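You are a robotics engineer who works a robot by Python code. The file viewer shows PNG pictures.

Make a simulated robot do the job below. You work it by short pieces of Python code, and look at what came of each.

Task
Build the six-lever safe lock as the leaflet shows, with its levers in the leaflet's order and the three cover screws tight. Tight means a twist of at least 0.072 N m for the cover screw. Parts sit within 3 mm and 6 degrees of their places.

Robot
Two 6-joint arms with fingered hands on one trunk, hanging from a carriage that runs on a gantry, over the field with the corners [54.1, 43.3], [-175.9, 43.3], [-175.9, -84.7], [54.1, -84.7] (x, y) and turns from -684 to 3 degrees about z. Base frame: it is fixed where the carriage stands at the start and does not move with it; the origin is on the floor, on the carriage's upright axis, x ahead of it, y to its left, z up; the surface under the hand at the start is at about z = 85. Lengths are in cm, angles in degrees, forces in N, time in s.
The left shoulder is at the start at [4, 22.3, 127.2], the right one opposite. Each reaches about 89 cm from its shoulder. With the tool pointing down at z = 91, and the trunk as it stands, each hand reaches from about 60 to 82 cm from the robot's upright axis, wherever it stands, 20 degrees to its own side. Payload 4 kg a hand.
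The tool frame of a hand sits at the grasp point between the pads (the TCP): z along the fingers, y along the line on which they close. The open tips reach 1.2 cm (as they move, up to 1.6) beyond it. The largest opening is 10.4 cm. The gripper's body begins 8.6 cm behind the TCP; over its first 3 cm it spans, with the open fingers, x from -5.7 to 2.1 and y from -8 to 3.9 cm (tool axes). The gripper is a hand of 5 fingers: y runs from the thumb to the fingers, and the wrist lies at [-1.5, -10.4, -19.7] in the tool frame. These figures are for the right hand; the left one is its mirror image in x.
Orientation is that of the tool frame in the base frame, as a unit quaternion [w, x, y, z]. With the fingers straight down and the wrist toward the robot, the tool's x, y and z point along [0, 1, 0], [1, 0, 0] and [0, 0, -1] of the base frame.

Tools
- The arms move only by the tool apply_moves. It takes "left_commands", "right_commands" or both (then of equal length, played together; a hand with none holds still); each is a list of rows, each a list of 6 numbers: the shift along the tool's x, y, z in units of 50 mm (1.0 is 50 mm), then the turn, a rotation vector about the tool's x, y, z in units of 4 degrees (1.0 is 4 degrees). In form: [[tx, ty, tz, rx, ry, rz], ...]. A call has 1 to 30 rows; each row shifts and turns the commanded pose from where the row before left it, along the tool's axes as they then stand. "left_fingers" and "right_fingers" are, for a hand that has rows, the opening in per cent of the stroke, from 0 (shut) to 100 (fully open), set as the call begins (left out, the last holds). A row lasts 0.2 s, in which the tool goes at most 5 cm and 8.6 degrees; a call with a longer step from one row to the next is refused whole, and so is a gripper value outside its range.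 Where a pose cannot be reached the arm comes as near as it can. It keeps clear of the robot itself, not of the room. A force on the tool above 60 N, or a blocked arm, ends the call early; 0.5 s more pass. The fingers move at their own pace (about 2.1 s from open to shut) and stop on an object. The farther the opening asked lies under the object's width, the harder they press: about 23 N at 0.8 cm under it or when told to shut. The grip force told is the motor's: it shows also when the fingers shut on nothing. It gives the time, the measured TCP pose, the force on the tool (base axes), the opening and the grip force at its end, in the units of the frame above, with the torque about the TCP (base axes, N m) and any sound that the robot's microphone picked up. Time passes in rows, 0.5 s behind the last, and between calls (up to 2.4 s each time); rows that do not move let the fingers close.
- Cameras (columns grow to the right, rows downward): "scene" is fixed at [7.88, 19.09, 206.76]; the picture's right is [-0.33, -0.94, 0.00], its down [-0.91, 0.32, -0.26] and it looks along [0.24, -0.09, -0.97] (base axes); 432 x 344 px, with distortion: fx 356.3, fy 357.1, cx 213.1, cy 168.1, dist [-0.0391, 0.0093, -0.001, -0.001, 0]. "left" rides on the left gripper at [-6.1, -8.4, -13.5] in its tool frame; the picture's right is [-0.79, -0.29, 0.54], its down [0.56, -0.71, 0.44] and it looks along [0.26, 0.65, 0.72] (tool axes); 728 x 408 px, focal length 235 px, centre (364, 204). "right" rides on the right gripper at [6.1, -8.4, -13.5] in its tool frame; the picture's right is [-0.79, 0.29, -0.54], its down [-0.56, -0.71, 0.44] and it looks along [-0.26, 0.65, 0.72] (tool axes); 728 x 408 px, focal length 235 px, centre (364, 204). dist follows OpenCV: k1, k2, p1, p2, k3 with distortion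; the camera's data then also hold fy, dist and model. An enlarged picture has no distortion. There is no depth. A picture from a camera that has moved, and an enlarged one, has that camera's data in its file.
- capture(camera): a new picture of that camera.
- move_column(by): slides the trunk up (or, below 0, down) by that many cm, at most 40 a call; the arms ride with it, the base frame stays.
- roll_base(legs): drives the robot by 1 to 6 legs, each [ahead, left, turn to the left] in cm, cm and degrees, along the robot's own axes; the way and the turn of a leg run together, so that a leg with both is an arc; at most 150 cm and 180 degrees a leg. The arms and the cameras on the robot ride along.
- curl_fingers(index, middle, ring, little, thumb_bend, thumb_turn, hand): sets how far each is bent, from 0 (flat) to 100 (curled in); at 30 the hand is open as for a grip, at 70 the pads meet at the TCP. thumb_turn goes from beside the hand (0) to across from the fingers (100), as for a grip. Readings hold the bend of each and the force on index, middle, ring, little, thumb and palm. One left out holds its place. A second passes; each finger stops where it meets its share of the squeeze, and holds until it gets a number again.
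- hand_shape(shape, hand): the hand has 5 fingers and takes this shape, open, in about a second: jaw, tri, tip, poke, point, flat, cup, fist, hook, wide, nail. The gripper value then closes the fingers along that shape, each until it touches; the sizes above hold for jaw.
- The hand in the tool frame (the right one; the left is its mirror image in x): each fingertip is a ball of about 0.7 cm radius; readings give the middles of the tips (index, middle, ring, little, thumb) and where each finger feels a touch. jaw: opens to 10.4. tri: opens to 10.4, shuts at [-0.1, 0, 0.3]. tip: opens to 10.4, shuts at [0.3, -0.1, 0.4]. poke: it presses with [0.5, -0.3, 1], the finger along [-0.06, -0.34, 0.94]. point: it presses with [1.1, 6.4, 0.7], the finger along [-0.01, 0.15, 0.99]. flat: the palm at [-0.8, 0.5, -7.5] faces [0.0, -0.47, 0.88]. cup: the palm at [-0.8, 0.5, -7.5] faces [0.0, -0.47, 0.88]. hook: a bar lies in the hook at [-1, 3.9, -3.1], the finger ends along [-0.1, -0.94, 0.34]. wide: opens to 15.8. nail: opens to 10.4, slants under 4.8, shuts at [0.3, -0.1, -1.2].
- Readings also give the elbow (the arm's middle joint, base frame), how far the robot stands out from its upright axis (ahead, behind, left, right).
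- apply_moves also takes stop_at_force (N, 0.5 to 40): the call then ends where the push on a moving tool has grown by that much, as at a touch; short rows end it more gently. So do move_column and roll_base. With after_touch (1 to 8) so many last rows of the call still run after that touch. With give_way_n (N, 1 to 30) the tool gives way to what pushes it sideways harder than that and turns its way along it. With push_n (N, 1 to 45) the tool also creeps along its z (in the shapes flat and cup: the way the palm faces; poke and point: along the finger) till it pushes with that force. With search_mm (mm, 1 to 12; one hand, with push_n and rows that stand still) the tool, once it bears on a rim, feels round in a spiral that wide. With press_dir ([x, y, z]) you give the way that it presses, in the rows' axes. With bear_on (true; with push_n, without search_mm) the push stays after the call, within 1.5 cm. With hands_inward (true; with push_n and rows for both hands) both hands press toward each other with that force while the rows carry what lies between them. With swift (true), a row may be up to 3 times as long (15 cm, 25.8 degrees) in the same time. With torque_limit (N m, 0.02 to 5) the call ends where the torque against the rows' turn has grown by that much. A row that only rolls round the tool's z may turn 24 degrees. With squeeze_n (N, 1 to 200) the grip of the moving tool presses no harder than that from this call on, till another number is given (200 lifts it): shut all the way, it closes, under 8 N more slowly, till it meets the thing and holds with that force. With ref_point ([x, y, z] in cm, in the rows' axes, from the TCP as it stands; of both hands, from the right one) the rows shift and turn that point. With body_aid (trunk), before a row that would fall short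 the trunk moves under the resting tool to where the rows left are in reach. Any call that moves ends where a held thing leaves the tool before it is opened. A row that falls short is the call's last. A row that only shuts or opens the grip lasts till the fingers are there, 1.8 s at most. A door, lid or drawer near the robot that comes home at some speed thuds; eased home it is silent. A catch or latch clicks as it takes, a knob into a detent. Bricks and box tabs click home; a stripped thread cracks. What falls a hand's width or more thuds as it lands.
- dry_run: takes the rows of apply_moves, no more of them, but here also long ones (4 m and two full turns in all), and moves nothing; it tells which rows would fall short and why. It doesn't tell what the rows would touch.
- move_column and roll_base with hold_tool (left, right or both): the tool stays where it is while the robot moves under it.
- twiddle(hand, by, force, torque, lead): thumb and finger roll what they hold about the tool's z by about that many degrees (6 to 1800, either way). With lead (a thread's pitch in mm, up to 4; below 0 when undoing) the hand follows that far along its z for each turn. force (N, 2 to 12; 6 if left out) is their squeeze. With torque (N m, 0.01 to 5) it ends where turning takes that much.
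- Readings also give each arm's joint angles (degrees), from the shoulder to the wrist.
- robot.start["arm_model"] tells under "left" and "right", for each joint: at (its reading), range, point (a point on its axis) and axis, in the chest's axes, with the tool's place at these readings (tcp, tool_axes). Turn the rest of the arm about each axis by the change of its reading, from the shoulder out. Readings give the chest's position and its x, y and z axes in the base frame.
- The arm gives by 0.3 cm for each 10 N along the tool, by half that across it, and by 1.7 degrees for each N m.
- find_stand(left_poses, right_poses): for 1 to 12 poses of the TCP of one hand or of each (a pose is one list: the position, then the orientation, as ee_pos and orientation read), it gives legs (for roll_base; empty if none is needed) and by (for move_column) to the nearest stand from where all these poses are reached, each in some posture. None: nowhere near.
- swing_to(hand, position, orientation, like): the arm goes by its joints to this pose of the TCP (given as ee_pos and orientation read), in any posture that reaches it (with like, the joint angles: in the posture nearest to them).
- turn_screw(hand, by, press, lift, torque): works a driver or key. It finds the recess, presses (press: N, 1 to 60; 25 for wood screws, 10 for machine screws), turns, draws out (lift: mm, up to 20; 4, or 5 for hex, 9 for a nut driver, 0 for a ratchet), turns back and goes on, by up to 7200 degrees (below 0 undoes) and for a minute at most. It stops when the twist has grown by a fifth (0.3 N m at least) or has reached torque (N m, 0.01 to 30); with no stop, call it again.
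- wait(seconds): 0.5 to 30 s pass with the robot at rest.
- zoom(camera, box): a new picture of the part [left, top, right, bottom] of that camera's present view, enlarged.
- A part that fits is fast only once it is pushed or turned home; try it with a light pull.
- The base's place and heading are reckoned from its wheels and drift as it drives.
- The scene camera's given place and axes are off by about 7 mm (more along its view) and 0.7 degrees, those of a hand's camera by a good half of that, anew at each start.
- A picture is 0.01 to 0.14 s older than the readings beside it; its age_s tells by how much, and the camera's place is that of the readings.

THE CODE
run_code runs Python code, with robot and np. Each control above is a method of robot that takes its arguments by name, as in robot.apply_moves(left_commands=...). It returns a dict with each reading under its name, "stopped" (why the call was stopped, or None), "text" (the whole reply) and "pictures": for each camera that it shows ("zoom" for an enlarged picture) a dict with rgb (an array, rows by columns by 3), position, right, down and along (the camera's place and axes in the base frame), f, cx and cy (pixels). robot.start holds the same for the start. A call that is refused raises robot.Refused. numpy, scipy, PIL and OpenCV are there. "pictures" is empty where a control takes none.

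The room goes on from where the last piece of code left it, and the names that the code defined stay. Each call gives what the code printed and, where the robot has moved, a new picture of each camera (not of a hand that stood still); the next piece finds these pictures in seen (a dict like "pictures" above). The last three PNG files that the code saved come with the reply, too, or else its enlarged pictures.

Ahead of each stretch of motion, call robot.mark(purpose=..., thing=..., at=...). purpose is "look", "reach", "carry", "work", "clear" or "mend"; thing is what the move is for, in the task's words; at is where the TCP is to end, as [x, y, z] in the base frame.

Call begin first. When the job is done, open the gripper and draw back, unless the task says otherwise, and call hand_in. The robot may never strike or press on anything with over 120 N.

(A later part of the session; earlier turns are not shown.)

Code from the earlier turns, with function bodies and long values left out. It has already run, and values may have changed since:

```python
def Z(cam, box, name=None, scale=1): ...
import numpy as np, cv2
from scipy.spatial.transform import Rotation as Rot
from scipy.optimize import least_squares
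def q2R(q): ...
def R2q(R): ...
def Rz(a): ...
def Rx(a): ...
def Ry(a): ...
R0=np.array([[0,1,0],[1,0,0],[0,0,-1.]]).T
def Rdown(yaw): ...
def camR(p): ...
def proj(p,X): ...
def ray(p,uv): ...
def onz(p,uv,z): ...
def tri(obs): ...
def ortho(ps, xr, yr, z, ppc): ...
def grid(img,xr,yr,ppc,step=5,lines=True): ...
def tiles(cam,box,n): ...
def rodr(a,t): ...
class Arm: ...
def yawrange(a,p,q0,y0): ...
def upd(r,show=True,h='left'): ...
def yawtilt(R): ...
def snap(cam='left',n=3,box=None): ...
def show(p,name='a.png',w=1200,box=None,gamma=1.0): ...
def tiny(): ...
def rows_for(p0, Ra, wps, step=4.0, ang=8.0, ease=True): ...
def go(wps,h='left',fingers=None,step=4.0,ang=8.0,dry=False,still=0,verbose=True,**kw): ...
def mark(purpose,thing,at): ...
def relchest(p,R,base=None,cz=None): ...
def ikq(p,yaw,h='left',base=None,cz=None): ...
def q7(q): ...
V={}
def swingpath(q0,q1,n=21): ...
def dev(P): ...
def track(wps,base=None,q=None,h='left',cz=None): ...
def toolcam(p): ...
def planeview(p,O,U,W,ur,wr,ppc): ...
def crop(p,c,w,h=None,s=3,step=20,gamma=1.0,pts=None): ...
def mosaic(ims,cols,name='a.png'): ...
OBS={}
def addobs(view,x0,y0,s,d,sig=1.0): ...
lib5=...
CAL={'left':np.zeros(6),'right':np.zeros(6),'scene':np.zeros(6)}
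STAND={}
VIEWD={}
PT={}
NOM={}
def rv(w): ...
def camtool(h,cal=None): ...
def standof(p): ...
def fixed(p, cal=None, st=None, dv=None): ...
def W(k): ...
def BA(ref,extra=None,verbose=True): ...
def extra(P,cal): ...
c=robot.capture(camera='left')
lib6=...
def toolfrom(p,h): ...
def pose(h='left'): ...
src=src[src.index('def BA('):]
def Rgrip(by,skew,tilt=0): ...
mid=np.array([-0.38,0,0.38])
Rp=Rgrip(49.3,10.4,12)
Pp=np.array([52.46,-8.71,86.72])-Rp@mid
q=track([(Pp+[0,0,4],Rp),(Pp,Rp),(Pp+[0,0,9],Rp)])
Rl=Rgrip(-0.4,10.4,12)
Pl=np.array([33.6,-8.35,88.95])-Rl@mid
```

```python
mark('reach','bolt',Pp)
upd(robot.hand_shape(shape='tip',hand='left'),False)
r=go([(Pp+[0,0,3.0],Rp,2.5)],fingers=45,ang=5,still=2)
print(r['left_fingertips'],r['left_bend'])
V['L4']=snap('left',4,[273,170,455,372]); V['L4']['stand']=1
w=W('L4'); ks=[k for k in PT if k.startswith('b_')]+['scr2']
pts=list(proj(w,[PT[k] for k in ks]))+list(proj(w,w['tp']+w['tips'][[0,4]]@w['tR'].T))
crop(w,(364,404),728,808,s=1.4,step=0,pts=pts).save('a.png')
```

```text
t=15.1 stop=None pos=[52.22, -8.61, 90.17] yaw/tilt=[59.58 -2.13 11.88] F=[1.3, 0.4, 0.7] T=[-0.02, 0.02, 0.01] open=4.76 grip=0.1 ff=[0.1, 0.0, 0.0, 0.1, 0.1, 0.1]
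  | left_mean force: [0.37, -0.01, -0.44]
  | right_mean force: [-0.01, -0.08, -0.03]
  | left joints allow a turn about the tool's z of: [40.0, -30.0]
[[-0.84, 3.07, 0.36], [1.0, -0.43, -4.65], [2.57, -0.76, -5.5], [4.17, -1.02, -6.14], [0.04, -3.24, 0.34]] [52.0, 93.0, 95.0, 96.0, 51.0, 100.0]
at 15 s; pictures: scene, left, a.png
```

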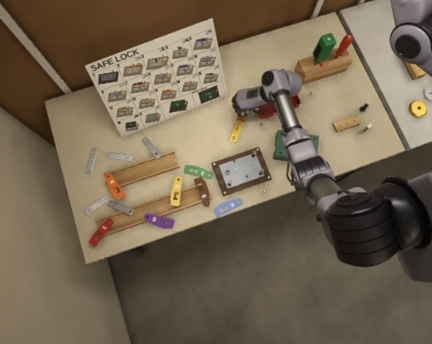

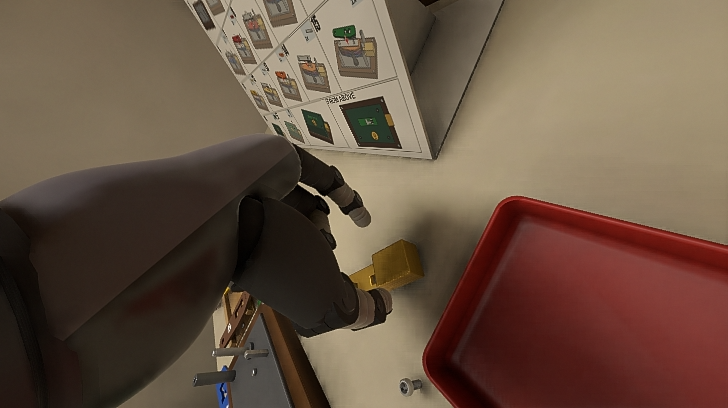

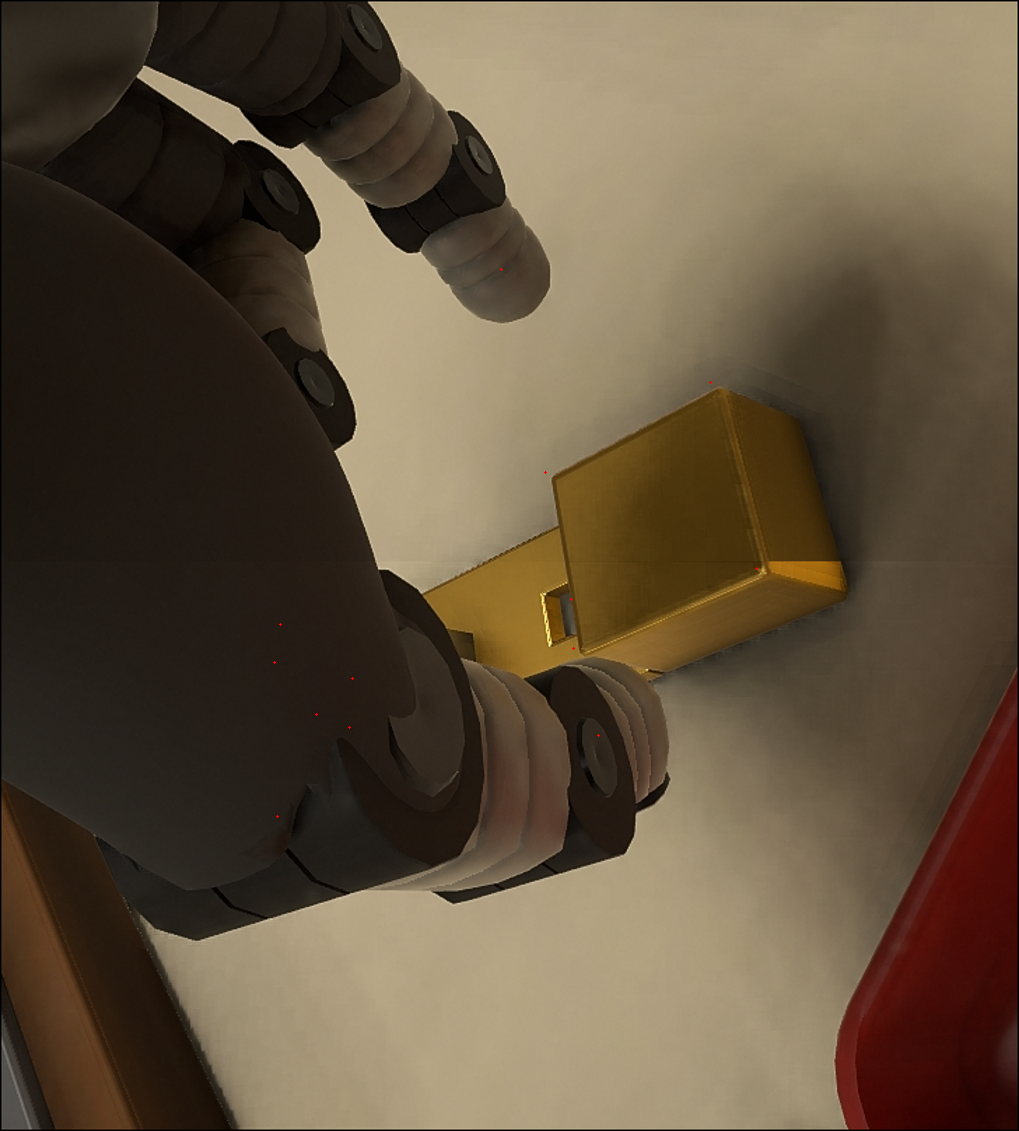

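```python
addobs('L4',0,0,1.4,dict(b_h1=(722,387),b_h2=(766,571),b_h3=(581,654),b_h4=(552,479)),1.5)
V['L4b']=snap('left',6,[175,335,296,408]); V['L4b']['stand']=1
w=W('L4b'); ks=['piv','sq','g1','PF','PL','key','cFL']
print(dict(zip(ks,proj(w,[PT[k] for k in ks]).round())))
crop(w,(364,220),728,440,s=1.6,step=0,gamma=0.7,pts=proj(w,[PT[k] for k in ks])).save('a.png')
p=Z('left',[380,365,440,405],'b.png',1)
```

```text
{'piv': array([233., 104.]), 'sq': array([424., 112.]), 'g1': array([469., 220.]), 'PF': array([353., 580.]), 'PL': array([121., 268.]), 'key': array([228., 595.]), 'cFL': array([ 511., -128.])}
at 15 s; pictures: a.png, b.png
```

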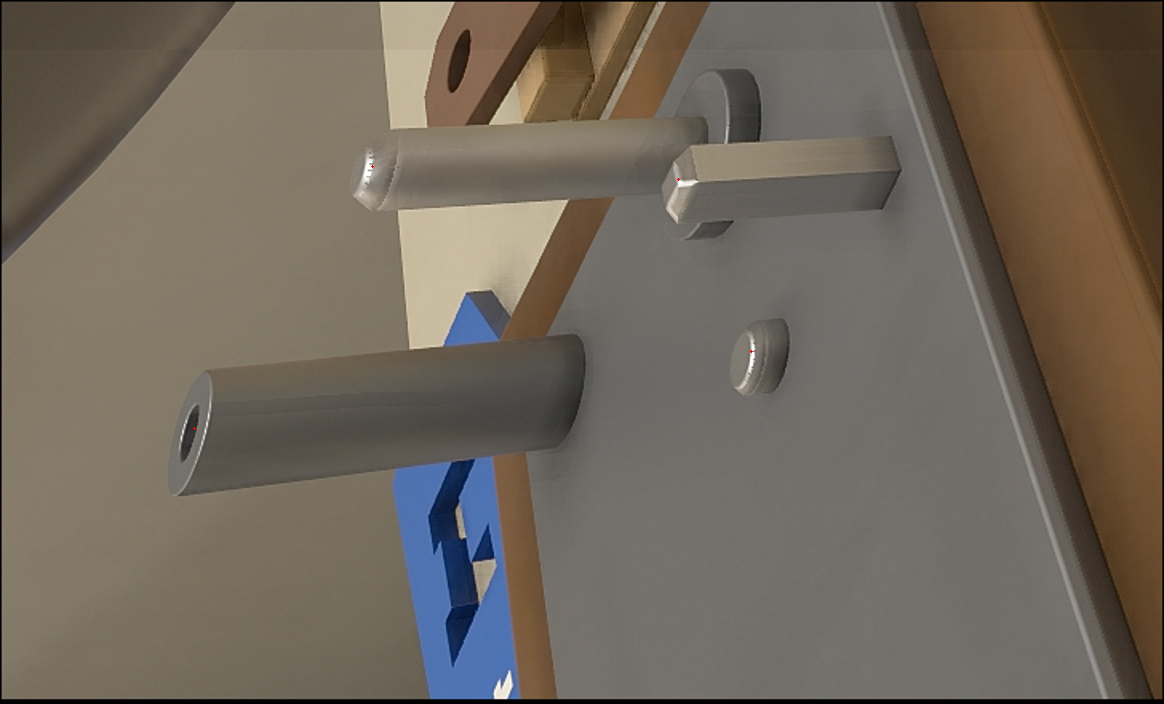

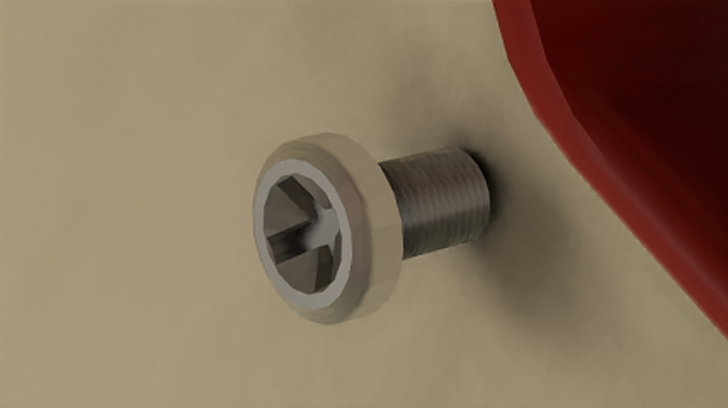

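```python
addobs('L4b',0,0,1.6,dict(piv=(366,175),sq=(677,187),g1=(743,361),PL=(190,433)),1.5)
V['L4b']['same']='L4'; V['L3b']['same']='L3'
for k in ('L3b','L4b'): V[k]['tp'],V[k]['tR']=V[V[k]['same']]['tp'],V[V[k]['same']]['tR']
src=open('lib5b.py').read()
src=src.replace("hv=[v for v in views if V[v]['cam']!='scene']","hv=sorted(set(V[v].get('same',v) for v in views if V[v]['cam']!='scene'))").replace("dv.get(v)); o=","dv.get(V[v].get('same',v))); o=").replace("[.04,.04,.04,.07,.07,.07]","[.07,.07,.07,.08,.08,.08]")
src+='''
def W(k):
    p=V[k]; return fixed(p,st=STAND.get(p.get('stand')),dv=VIEWD.get(p.get('same',k)))
'''
open('lib5b.py','w').write(src); exec(src); VIEWD.pop('L3b',None)
TIPOBS=[('L4',(503/1.4,275/1.4),V['L4']['tips'][0])]
def extra(P,cal):
    zs=np.array([P[k][2] for k in ('cFL','cNL','cNR')]); zp=np.array([P[k][2] for k in ('PF','PN','PL')])
    r=[(zs-zs.mean())/0.01,(zp-zp.mean())/0.01,[(P['g1'][2]-P['g2'][2])/0.01,(P['wFL'][2]-P['wFR'][2])/0.01]]
    for v,uv,t in TIPOBS:
        q=fixed(V[v],cal); r.append((proj(q,q['tp']+q['tR']@t)[0]-uv)/(q['f']*0.004))
    return np.concatenate(r)
s=BA(1,extra)
for k in ('b_h1','b_h2','b_h3','b_h4','b_s1','b_s2','b_st','g1','g2','piv','PF','cFL','scr2'): print(k,PT[k])
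hc=np.mean([PT['b_h%d'%i] for i in (1,2,3,4)],0); d=(PT['b_s2']-PT['b_s1'])[:2]; d/=np.linalg.norm(d); print(hc,np.degrees(np.arctan2(d[1],d[0])))
tiny()
```

```text
left [-0.246  0.246  0.009 -0.096 -0.001 -0.106] +- [0.1   0.146 0.155 0.146 0.141 0.231]
scene [-0.184  0.208  0.675 -0.093  0.343 -0.34 ] +- [0.338 0.325 0.344 0.166 0.167 0.235]
{}
L2 n 26 rms 0.33 worst b_h2 1.0 [ 0.01  0.01 -0.01  0.02 -0.01 -0.04]
L3 n 9 rms 0.50 worst b_h3 1.0 [-0.03 -0.08 -0.02 -0.04  0.    0.1 ]
L3b n 6 rms 1.02 worst wFL 1.6 
L4 n 4 rms 0.92 worst b_h2 1.4 [ 0.03  0.06  0.03  0.02  0.   -0.05]
L4b n 4 rms 0.99 worst g1 1.3 
S0 n 25 rms 0.23 worst sq 0.5 
b_h1 [54.266 -8.526 87.302]
b_h2 [ 52.515 -10.567  87.39 ]
b_h3 [50.055 -8.422 87.366]
b_h4 [51.79  -6.402 87.357]
b_s1 [45.256 -2.507 86.089]
b_s2 [50.006 -6.594 85.777]
b_st [47.991 -4.873 89.476]
g1 [33.706  1.113 88.237]
g2 [33.654 -5.043 88.237]
piv [33.702  4.084 91.955]
PF [36.12  -6.27  92.079]
cFL [37.125  6.187 87.88 ]
scr2 [ 46.401 -13.693  87.018]
[52.157 -8.479 87.354] -40.703968284778426
at 15 s; pictures: t.png
```

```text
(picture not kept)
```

```python
Pp=np.array([52.16+0.4*0.758,-8.48-0.4*0.652,86.72])-Rp@mid
r=go([(Pp,Rp,1.2)],still=1,stop_at_force=6)
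r=upd(robot.apply_moves(left_commands=[[0]*6],left_fingers=0,squeeze_n=25))
print(r['left_fingertips'])
mark('carry','bolt',Pl)
r=go([(Pp+[0,0,1.6],Rp,0.8)],still=3)
V['L5']=snap('left',4,[300,200,482,302]); V['L5']['stand']=1
show(V['L5'],'a.png',1100,gamma=0.8)
p=Z('scene',[205,90,277,147],'b.png',2)
```

```text
t=16.8 stop=None pos=[52.29, -8.66, 87.18] yaw/tilt=[59.21 -2.3  11.59] F=[0.4, 0.2, -0.5] T=[0.0, 0.0, 0.02] open=4.75 grip=0.1 ff=[0.0, 0.1, 0.0, 0.1, 0.0, 0.0]
  | left joints allow a turn about the tool's z of: [40.0, -20.0]
t=18.8 stop=None pos=[52.26, -8.68, 87.18] yaw/tilt=[59.21 -2.3  11.59] F=[-0.7, -1.1, -0.1] T=[0.0, 0.0, 0.04] open=2.09 grip=22.6 ff=[21.3, 0.0, 0.0, 0.1, 21.7, 0.0]
  | left_mean force: [0.01, 0.0, 0.11]
  | left_touch: [[-0.57, 1.35, 0.35], -, -, -, [0.19, -1.33, 0.24]]
  | right_mean force: [0.08, -0.07, 0.07]
  | left joints allow a turn about the tool's z of: [40.0, -20.0]
[[-0.66, 1.61, 0.4], [1.06, -0.42, -5.36], [2.6, -0.77, -6.16], [4.29, -1.02, -6.71], [0.31, -1.85, 0.23]]
t=20.2 stop=None pos=[52.2, -8.75, 88.84] yaw/tilt=[59.77 -1.71 11.75] F=[-0.3, 0.5, -1.5] T=[-0.04, -0.04, 0.01] open=2.1 grip=23.2 ff=[22.1, 0.1, 0.1, 0.0, 22.0, 0.0]
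  | left_mean force: [0.06, 0.31, -2.59]
  | left_touch: [[-0.57, 1.31, 0.46], -, -, -, [0.02, -1.48, 0.26]]
  | right_mean force: [0.22, -0.13, -0.38]
  | left joints allow a turn about the tool's z of: [40.0, -20.0]
at 20 s; pictures: scene, left, a.png, b.png
```

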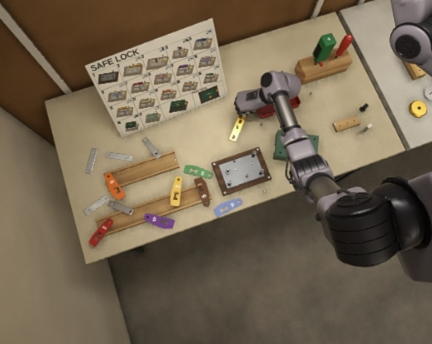

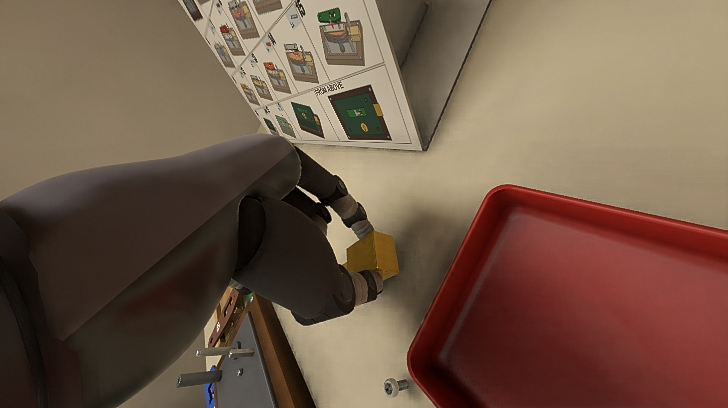

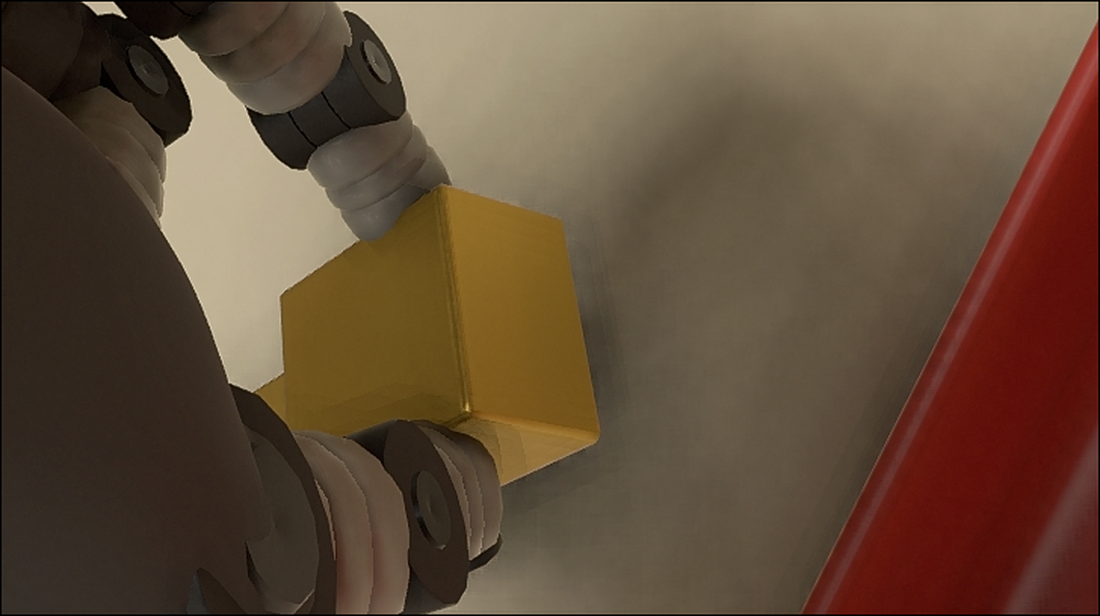

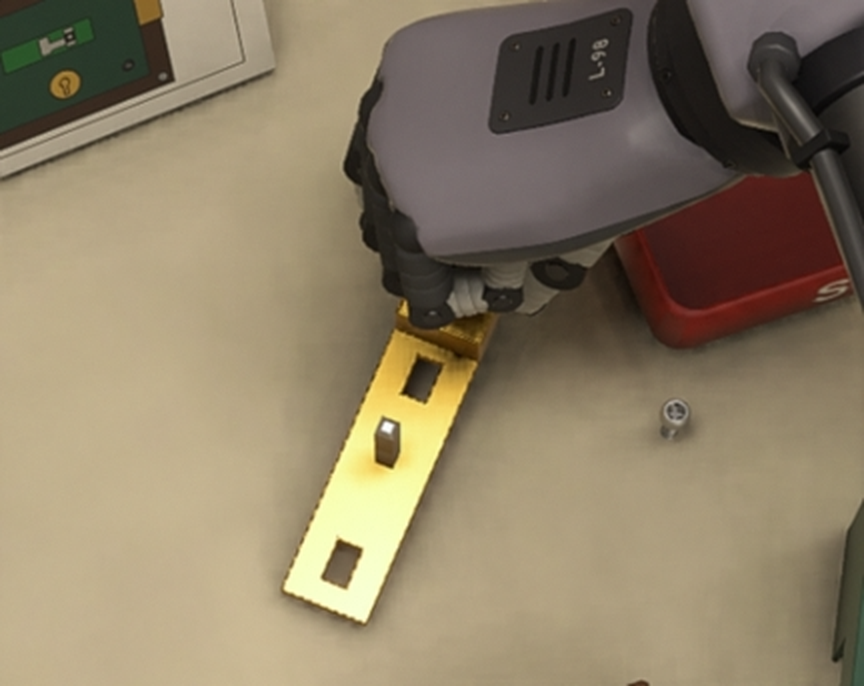

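```python
V['S5']=snap('scene',6,[205,100,277,157])
c=proj(W('S5'),[47.5,-4.5,86.5])[0]; print(int(c[0]-100),int(c[1]-100))
crop(V['S5'],c,200,200,s=5,step=0).save('a.png')
# bolt model: origin at stump foot level 0 = underside; u along tail->head, v to the left of it, w up
u=np.array([np.cos(np.radians(-40.7)),np.sin(np.radians(-40.7)),0]); v=np.array([-u[1],u[0],0]); Bm=np.array([u,v,[0,0,1]]).T
O=np.array([PT['b_s2'][0],PT['b_s2'][1],85.5])
for k in sorted(PT):
    if k.startswith('b_'): print(k,Bm.T@(PT[k]-O))
for k,uv in dict(h1b=(797,417),h2b=(848,595)).items(): print(k,Bm.T@(onz(W('L4'),np.array(uv)/1.4,85.5)[0]-O))
for k,z in (('b_s1',85.85),('b_t1',85.85),('b_t2',85.85)): print(k,Bm.T@(onz(W('L2'),OBS[('L2',k)][:2],z)[0]-O))
```

```text
88 81
b_h1 [4.49  1.313 1.802]
b_h2 [ 4.493 -1.376  1.89 ]
b_h3 [ 1.229 -1.354  1.866]
b_h4 [1.227 1.309 1.857]
b_s1 [-6.266  0.     0.589]
b_s1a [-5.491  0.443  0.24 ]
b_s1b [-5.49  -0.424  0.385]
b_s2 [0.    0.    0.277]
b_st [-2.65  -0.01   3.976]
b_t1 [-7.676  1.412  0.44 ]
b_t2 [-7.701 -1.374  0.478]
h1b [4.52  1.303 0.   ]
h2b [ 4.497 -1.378  0.   ]
b_s1 [-6.226  0.019  0.35 ]
b_t1 [-7.662  1.428  0.35 ]
b_t2 [-7.682 -1.372  0.35 ]
at 20 s; pictures: a.png
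```

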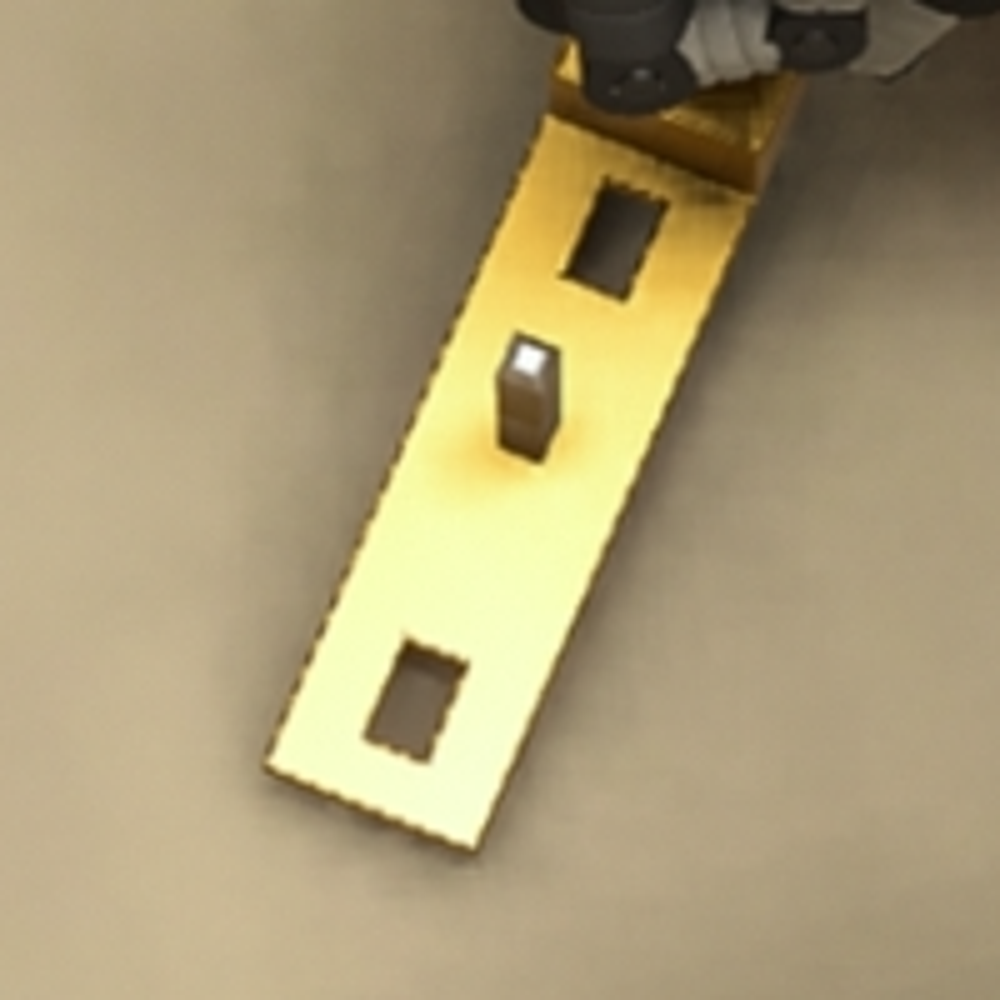

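```python
BOLT=dict(h1=(4.49,1.33,1.86),h2=(4.49,-1.36,1.86),h3=(1.23,-1.36,1.86),h4=(1.23,1.33,1.86),h1b=(4.51,1.32,0),h2b=(4.51,-1.37,0),s1=(-6.22,0,0.35),s2=(0,0,0.35),st=(-2.65,0,3.97),t1=(-7.67,1.4,.35),t2=(-7.67,-1.4,.35))
def fitpose(model,obs,R_init,t_init,verbose=True,prior=None):
    # obs: list of (view dict, {name:(u,v)}, sigma)
    def res(x):
        R=rv(x[3:])@R_init; t=t_init+x[:3]; r=[]
        for p,o,sg in obs:
            r.append(((proj(p,np.array([model[k] for k in o])@R.T+t)-np.array(list(o.values())))/sg).ravel())
        if prior is not None: r.append(x/np.array(prior))
        return np.concatenate(r)
    s=least_squares(res,np.zeros(6)); R=rv(s.x[3:])@R_init; t=t_init+s.x[:3]
    if verbose: print('t',t,'ypr',Rot.from_matrix(R).as_euler('ZYX',degrees=True),'rms',np.sqrt(np.mean(s.fun**2)).round(2),'sd',np.sqrt(np.diag(np.linalg.pinv(s.jac.T@s.jac))))
    return R,t
def sc(d,s,x0=0,y0=0): return {k:(x0+u/s,y0+v/s) for k,(u,v) in d.items()}
oL=sc(dict(h1=(441,185),h2=(470,413),h4=(281,295),h1b=(563,219),h2b=(600,439)),1100/728)
oS=sc(dict(s2=(615,239),s1=(417,700),st=(531,356),t1=(264,768),t2=(476,852)),5,88,81)
Rb,tb=fitpose(BOLT,[(W('L5'),oL,1.5)],Bm,O)
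Rb,tb=fitpose(BOLT,[(W('L5'),oL,1.5),(W('S5'),oS,0.5)],Bm,O)
print('tail underside z',(Rb@np.array([-7.67,0,0])+tb))
```

```text
t [50.111 -6.998 86.732] ypr [-43.099  -7.902  -1.666] rms 0.31 sd [0.036 0.101 0.094 0.614 0.652 0.469]
t [50.084 -6.922 86.67 ] ypr [-43.041  -7.62   -1.39 ] rms 0.57 sd [0.018 0.02  0.023 0.377 0.399 0.126]
tail underside z [44.528 -1.733 85.653]
at 20 s; pictures: none, as the robot has not moved
```

```python
mark('mend','bolt',Pp)
r=go([(Pp,Rp,0.8)],still=1)
r=upd(robot.apply_moves(left_commands=[[0]*6],left_fingers=42))
Rp2=Rgrip(48.0,0,10)
r=go([(Pp+[0,0,1.2],Rp,1.2),(Pp+[0,0,2.5],Rp2,1.5)],ang=6)
r=upd(robot.hand_shape(shape='tri',hand='left')); print(r['left_fingertips'])
V['L6']=snap('left',4,[300,215,482,317]); V['L6']['stand']=1
V['S6']=snap('scene',6,[205,100,277,157])
show(V['L6'],'a.png',1092,gamma=0.8)
crop(V['S6'],c,200,200,s=5,step=0).save('b.png')
```

```text
t=21.1 stop=None pos=[52.2, -8.62, 87.36] yaw/tilt=[59.83 -2.13 11.98] F=[-0.5, 0.0, -1.0] T=[-0.04, -0.01, 0.01] open=2.1 grip=23.1 ff=[22.2, 0.0, 0.0, 0.0, 22.1, 0.0]
  | left_touch: [[-0.62, 1.3, 0.41], -, -, -, [-0.05, -1.46, 0.3]]
  | left joints allow a turn about the tool's z of: [50.0, -20.0]
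t=22.8 stop=None pos=[52.2, -8.63, 87.35] yaw/tilt=[59.83 -2.13 11.98] F=[0.4, -0.1, 0.5] T=[0.0, 0.01, 0.0] open=4.44 grip=0.1 ff=[0.0, 0.1, 0.0, 0.1, 0.0, 0.1]
  | left_mean force: [-0.03, 0.19, -0.73]
  | right_mean force: [-0.07, -0.01, 0.05]
  | left joints allow a turn about the tool's z of: [50.0, -20.0]
t=23.8 stop=None pos=[52.18, -8.65, 89.77] yaw/tilt=[47.54  0.07  9.69] F=[-0.4, -0.1, -0.6] T=[0.01, -0.01, 0.02] open=4.44 grip=0.1 ff=[0.0, 0.0, 0.0, 0.1, 0.1, 0.1]
  | left joints allow a turn about the tool's z of: [30.0, -40.0]
t=24.7 stop=None pos=[52.21, -8.68, 89.76] yaw/tilt=[47.78 -0.09  9.63] F=[-0.3, 0.0, 0.0] T=[0.0, -0.02, 0.01] open=9.56 grip=0.0 ff=[0.1, 0.0, 0.1, 0.0, 0.0, 0.1]
[[-1.04, 5.84, 0.3], [0.97, 5.23, 0.4], [2.58, -0.71, -5.62], [4.16, -0.98, -6.18], [0.01, -5.85, 0.14]]
at 25 s; pictures: scene, left, a.png, b.png
```

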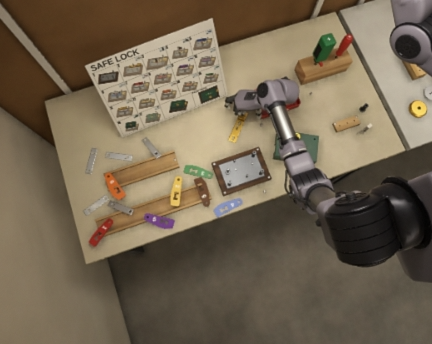

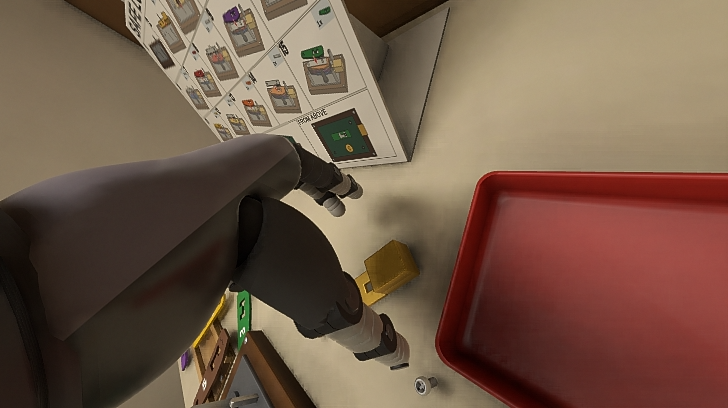

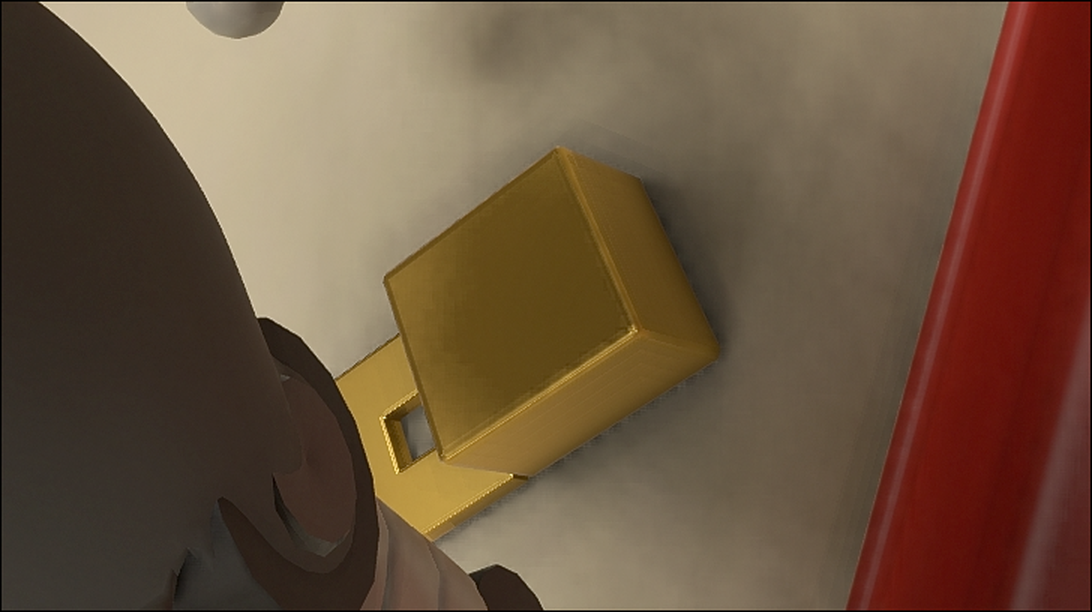

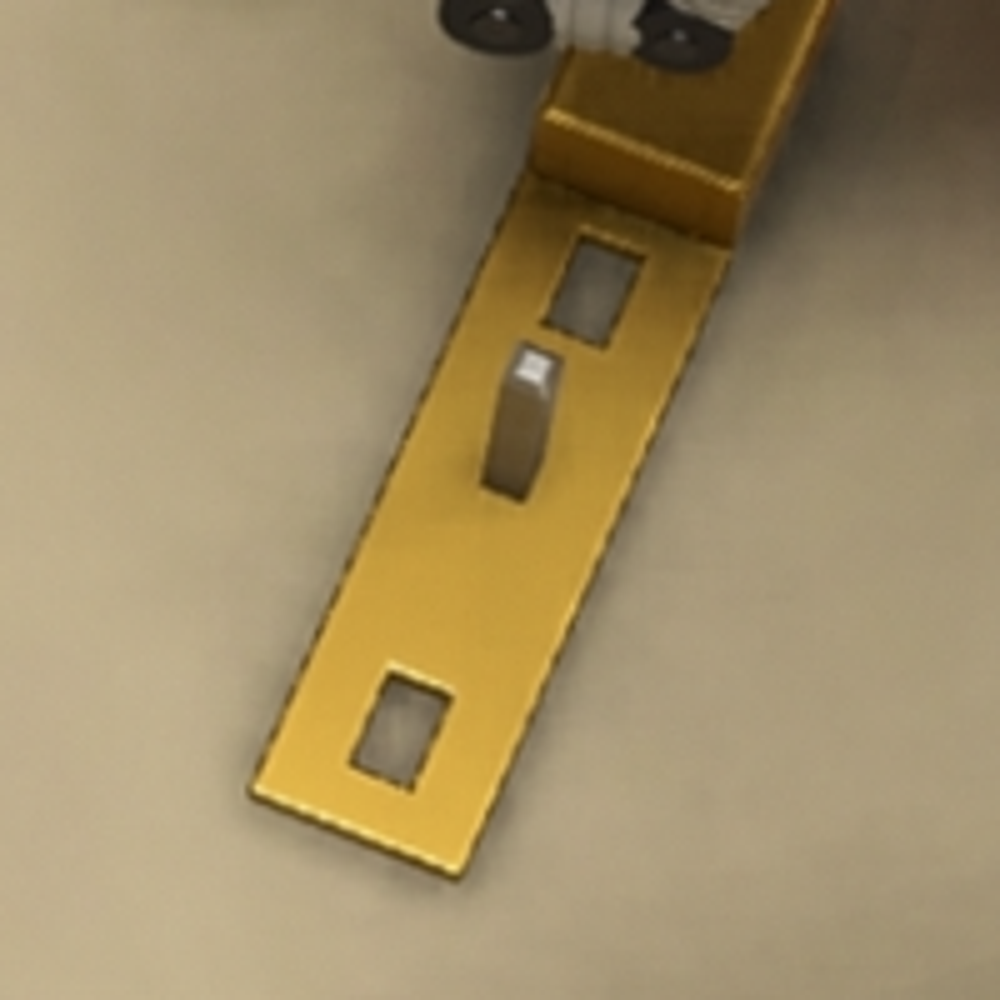

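```python
oL=sc(dict(h1=(561,146),h2=(638,332),h3=(441,462),h4=(384,278),h1b=(640,180),h2b=(720,354)),1.5)
oS=sc(dict(s2=(594,288),s1=(403,729),st=(535,367),t1=(248,790),t2=(463,876)),5,88,81)
Rb,tb=fitpose(BOLT,[(W('L6'),oL,1.5)],Bm,O)
Rb,tb=fitpose(BOLT,[(W('L6'),oL,1.5),(W('S6'),oS,0.5)],Bm,O)
ims=[]
for k,z in (('L0',85.65),('S2l',85.65)):
    xr=(48,56); yr=(33,45)
    ims.append(grid(ortho(W(k),xr,yr,z,55),xr,yr,55,1))
xr=(46,52); yr=(-10,-1); ims.append(grid(ortho(W('L3'),xr,yr,85.85,73),xr,yr,73,1))
mosaic(ims,2)
```

```text
t [49.797 -6.733 85.405] ypr [-42.925   0.442  -0.793] rms 0.48 sd [0.032 0.08  0.095 0.747 0.689 0.459]
t [49.85  -6.716 85.463] ypr [-43.645   0.653  -0.197] rms 1.01 sd [0.015 0.023 0.021 0.425 0.384 0.143]
at 25 s; pictures: a.png
```

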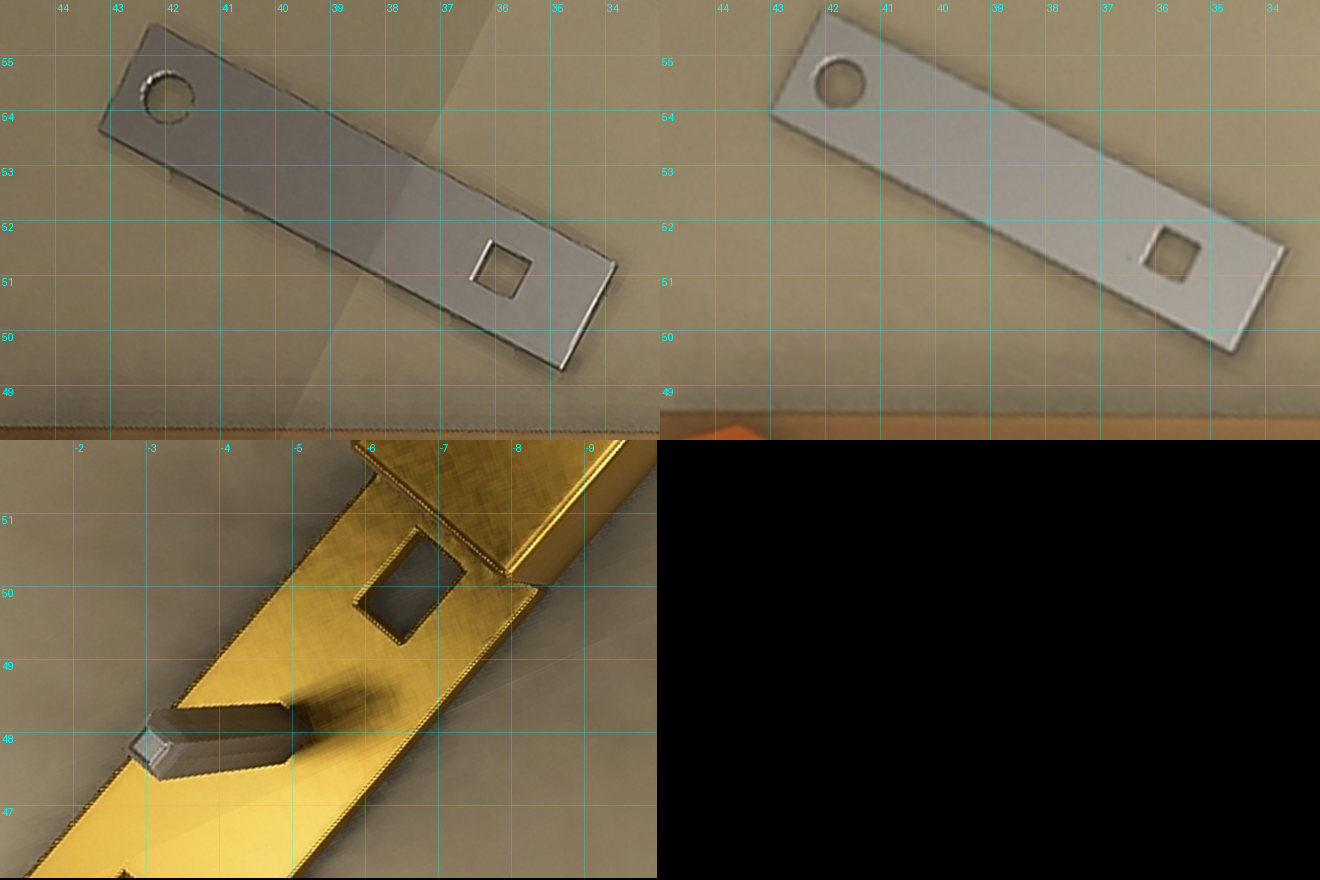

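```python
by=-43.4+90
Rp=Rgrip(by,0,10); mid=np.array([0.11,0,0.38])
u=np.array([np.cos(np.radians(-43.4)),np.sin(np.radians(-43.4)),0])
Pp=np.array([49.83,-6.72,86.65])+3.28*u-Rp@mid
mark('reach','bolt',Pp)
p0,_=pose()
r=go([((p0+Pp)/2+[0,0,0.5],Rp,0.3),(Pp,Rp,0.8)],fingers=42,still=1)
print(r['left_fingertips'])
r=upd(robot.apply_moves(left_commands=[[0]*6],left_fingers=0))
print(r['left_fingertips'])
mark('carry','bolt',Pl)
r=go([(Pp+[0,0,1.8],Rp,0.9)],still=2)
V['L7']=snap('left',4,[300,200,482,302]); V['L7']['stand']=1
V['S7']=snap('scene',6,[205,100,277,157])
show(V['L7'],'a.png',1092,gamma=0.8)
crop(V['S7'],c,200,200,s=5,step=0).save('b.png')
```

```text
t=26.7 stop=None pos=[52.42, -9.13, 86.92] yaw/tilt=[46.65 -0.    9.63] F=[-0.1, -0.3, 0.2] T=[-0.01, -0.01, -0.01] open=4.34 grip=0.0 ff=[0.0, 0.1, 0.0, 0.0, 0.0, 0.0]
  | left joints allow a turn about the tool's z of: [30.0, -30.0]
[[-0.83, 2.96, 0.35], [1.01, 2.88, 0.38], [2.58, -0.71, -5.62], [4.16, -0.98, -6.18], [0.03, -2.94, 0.3]]
t=28.4 stop=None pos=[52.44, -9.14, 86.93] yaw/tilt=[46.65 -0.04  9.52] F=[0.1, 0.0, -1.1] T=[0.0, -0.04, -0.04] open=2.03 grip=23.3 ff=[11.6, 9.6, 0.1, 0.0, 21.1, 0.0]
  | left_mean force: [0.3, 0.15, 0.06]
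  | left_touch: [[-0.75, 1.25, 0.34], [0.89, 1.31, 0.32], -, -, [0.02, -1.54, 0.31]]
  | right_mean force: [-0.06, -0.03, 0.24]
  | left joints allow a turn about the tool's z of: [30.0, -30.0]
[[-0.66, 1.74, 0.49], [1.01, 1.72, 0.29], [2.65, -0.72, -6.11], [4.25, -1.0, -6.74], [-0.02, -1.96, 0.25]]
t=30.4 stop=None pos=[52.41, -9.13, 88.72] yaw/tilt=[46.65  0.4  10.34] F=[-0.7, -0.4, -2.7] T=[-0.06, -0.04, -0.01] open=2.02 grip=22.9 ff=[11.8, 9.2, 0.1, 0.0, 21.0, 0.1]
  | left_mean force: [-0.14, 0.02, -2.32]
  | left_touch: [[-0.7, 1.25, 0.37], [0.98, 1.29, 0.43], -, -, [0.05, -1.62, 0.31]]
  | right_mean force: [-0.15, 0.0, 0.09]
  | left joints allow a turn about the tool's z of: [30.0, -40.0]
at 30 s; pictures: scene, left, a.png, b.png
```

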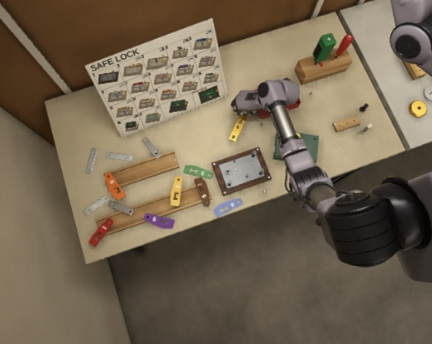

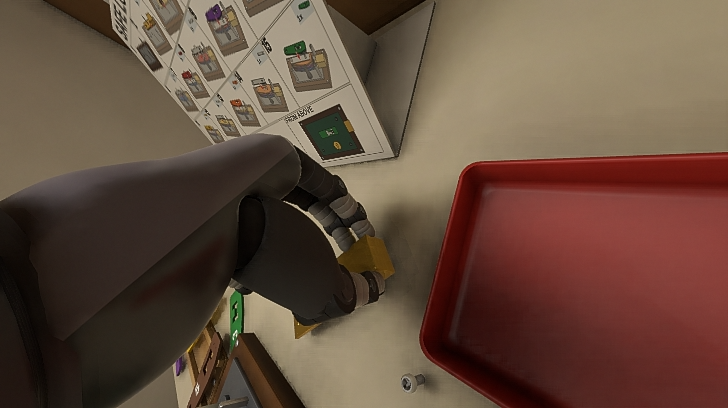

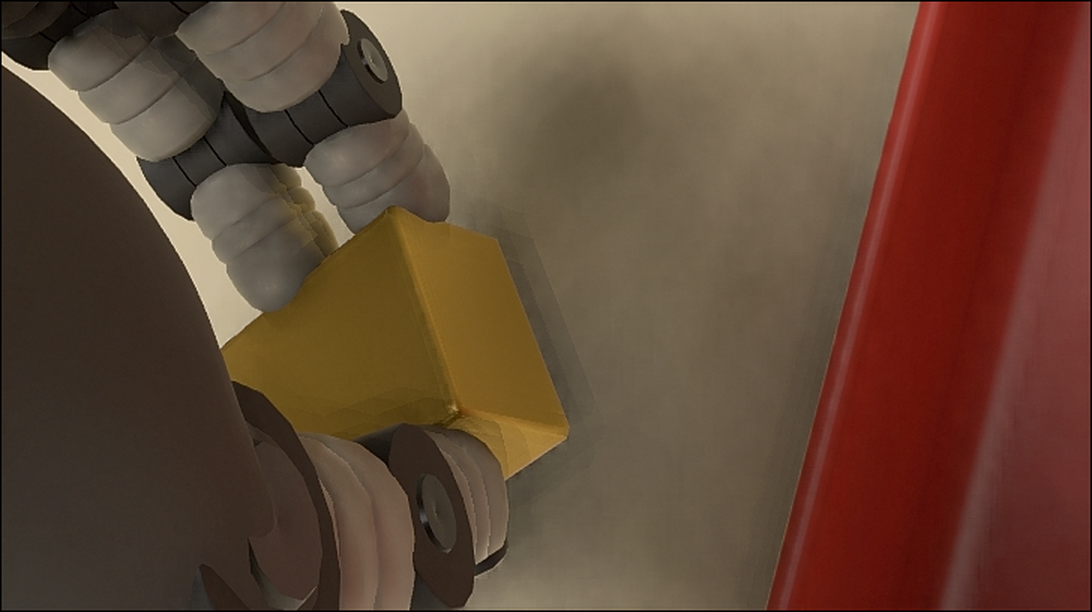

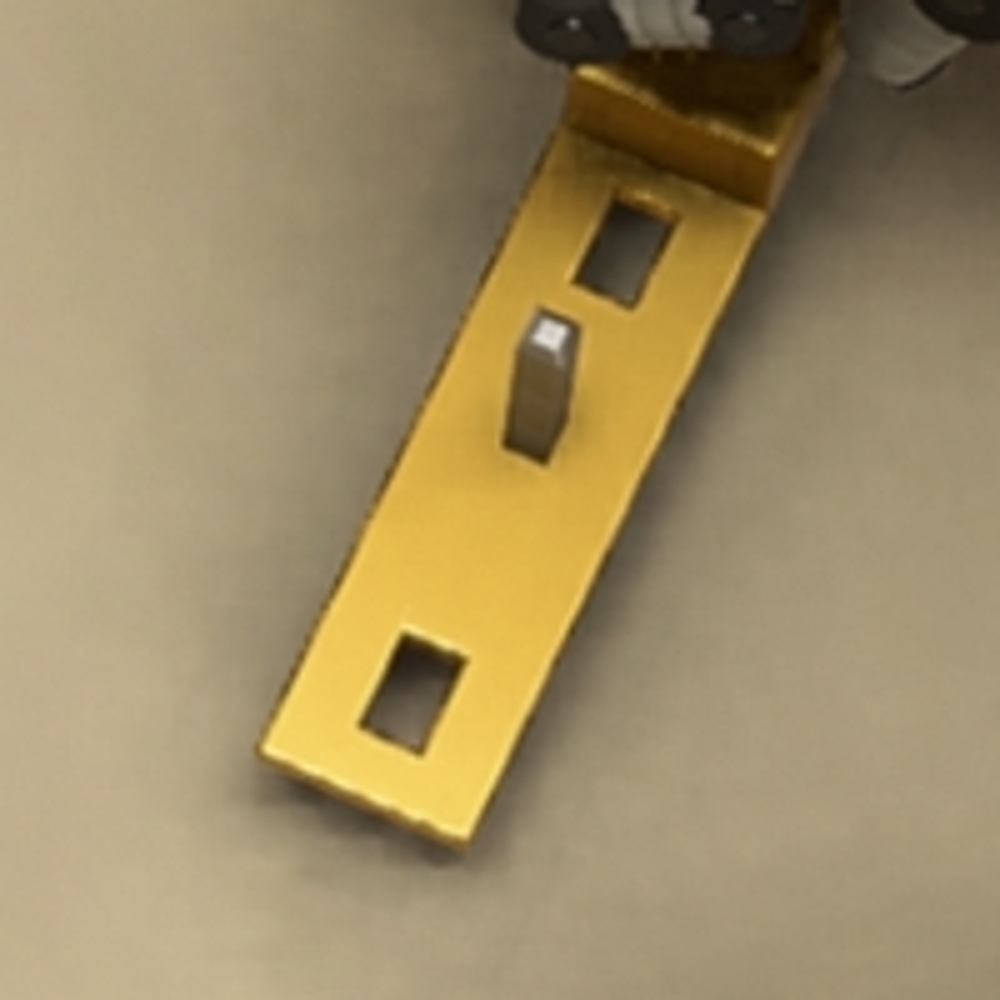

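```python
V['L7b']=snap('left',6,[260,300,381,368]); V['L7b']['stand']=1; V['L7b']['same']='L7'
show(V['L7b'],'a.png',1092,gamma=0.8)
oL=sc(dict(h1=(394,207),h2=(462,412),h1b=(497,239),h2b=(570,435)),1.5)
oS=sc(dict(s2=(626,248),s1=(414,692),st=(549,333),t1=(257,749),t2=(468,842)),5,88,81)
Rb,tb=fitpose(BOLT,[(W('L7'),oL,1.5),(W('S7'),oS,0.5)],Bm,O)
print(proj(W('L7b'),np.array([BOLT['t2'],BOLT['t1']])@Rb.T+tb)*1.5)
Rl=Rgrip(-0.4,0,12); Pl=np.array([33.6,-8.7,89.2])
for base in ([-5,-12,-25],[-10,-10,-25],[-5,-12,-30],[-8,-8,-30]):
    print(base,relchest(Pl,Rl,base)[0]); track([(Pl+[0,0,7],Rl),(Pl,Rl)],base=base)
```

```text
t [49.744 -6.896 87.065] ypr [-45.091  -1.821  -0.712] rms 0.63 sd [0.017 0.023 0.024 0.425 0.391 0.144]
[[303.921 357.365]
 [285.256  71.736]]
[-5, -12, -25] [ 33.589  19.304 -58.96 ]
[33.6 -8.7 96.2] [ -24.  -12.  123.  147.   67. -163.] margin 9 err 0.00
[33.6 -8.7 89.2] [ -22.   -9.  110.  146.   59. -155.] margin 13 err 0.00
[-10, -10, -25] [ 38.966  19.604 -58.96 ]
[33.6 -8.7 96.2] [ -14.   -9.  117.  148.   71. -162.] margin 10 err 0.00
[33.6 -8.7 89.2] [ -13.   -7.  104.  147.   61. -154.] margin 14 err 0.00
[-5, -12, -30] [ 31.779  22.158 -58.96 ]
[33.6 -8.7 96.2] [ -25.   -6.  126.  149.   71. -156.] margin 14 err 0.00
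[33.6 -8.7 89.2] [ -24.   -5.  112.  147.   62. -149.] margin 16 err 0.00
[-8, -8, -30] [ 36.377  20.194 -58.96 ]
[33.6 -8.7 96.2] [ -17.  -10.  120.  145.   72. -158.] margin 12 err 0.00
[33.6 -8.7 89.2] [ -16.   -8.  107.  144.   63. -150.] margin 14 err 0.00
at 30 s; pictures: a.png
```

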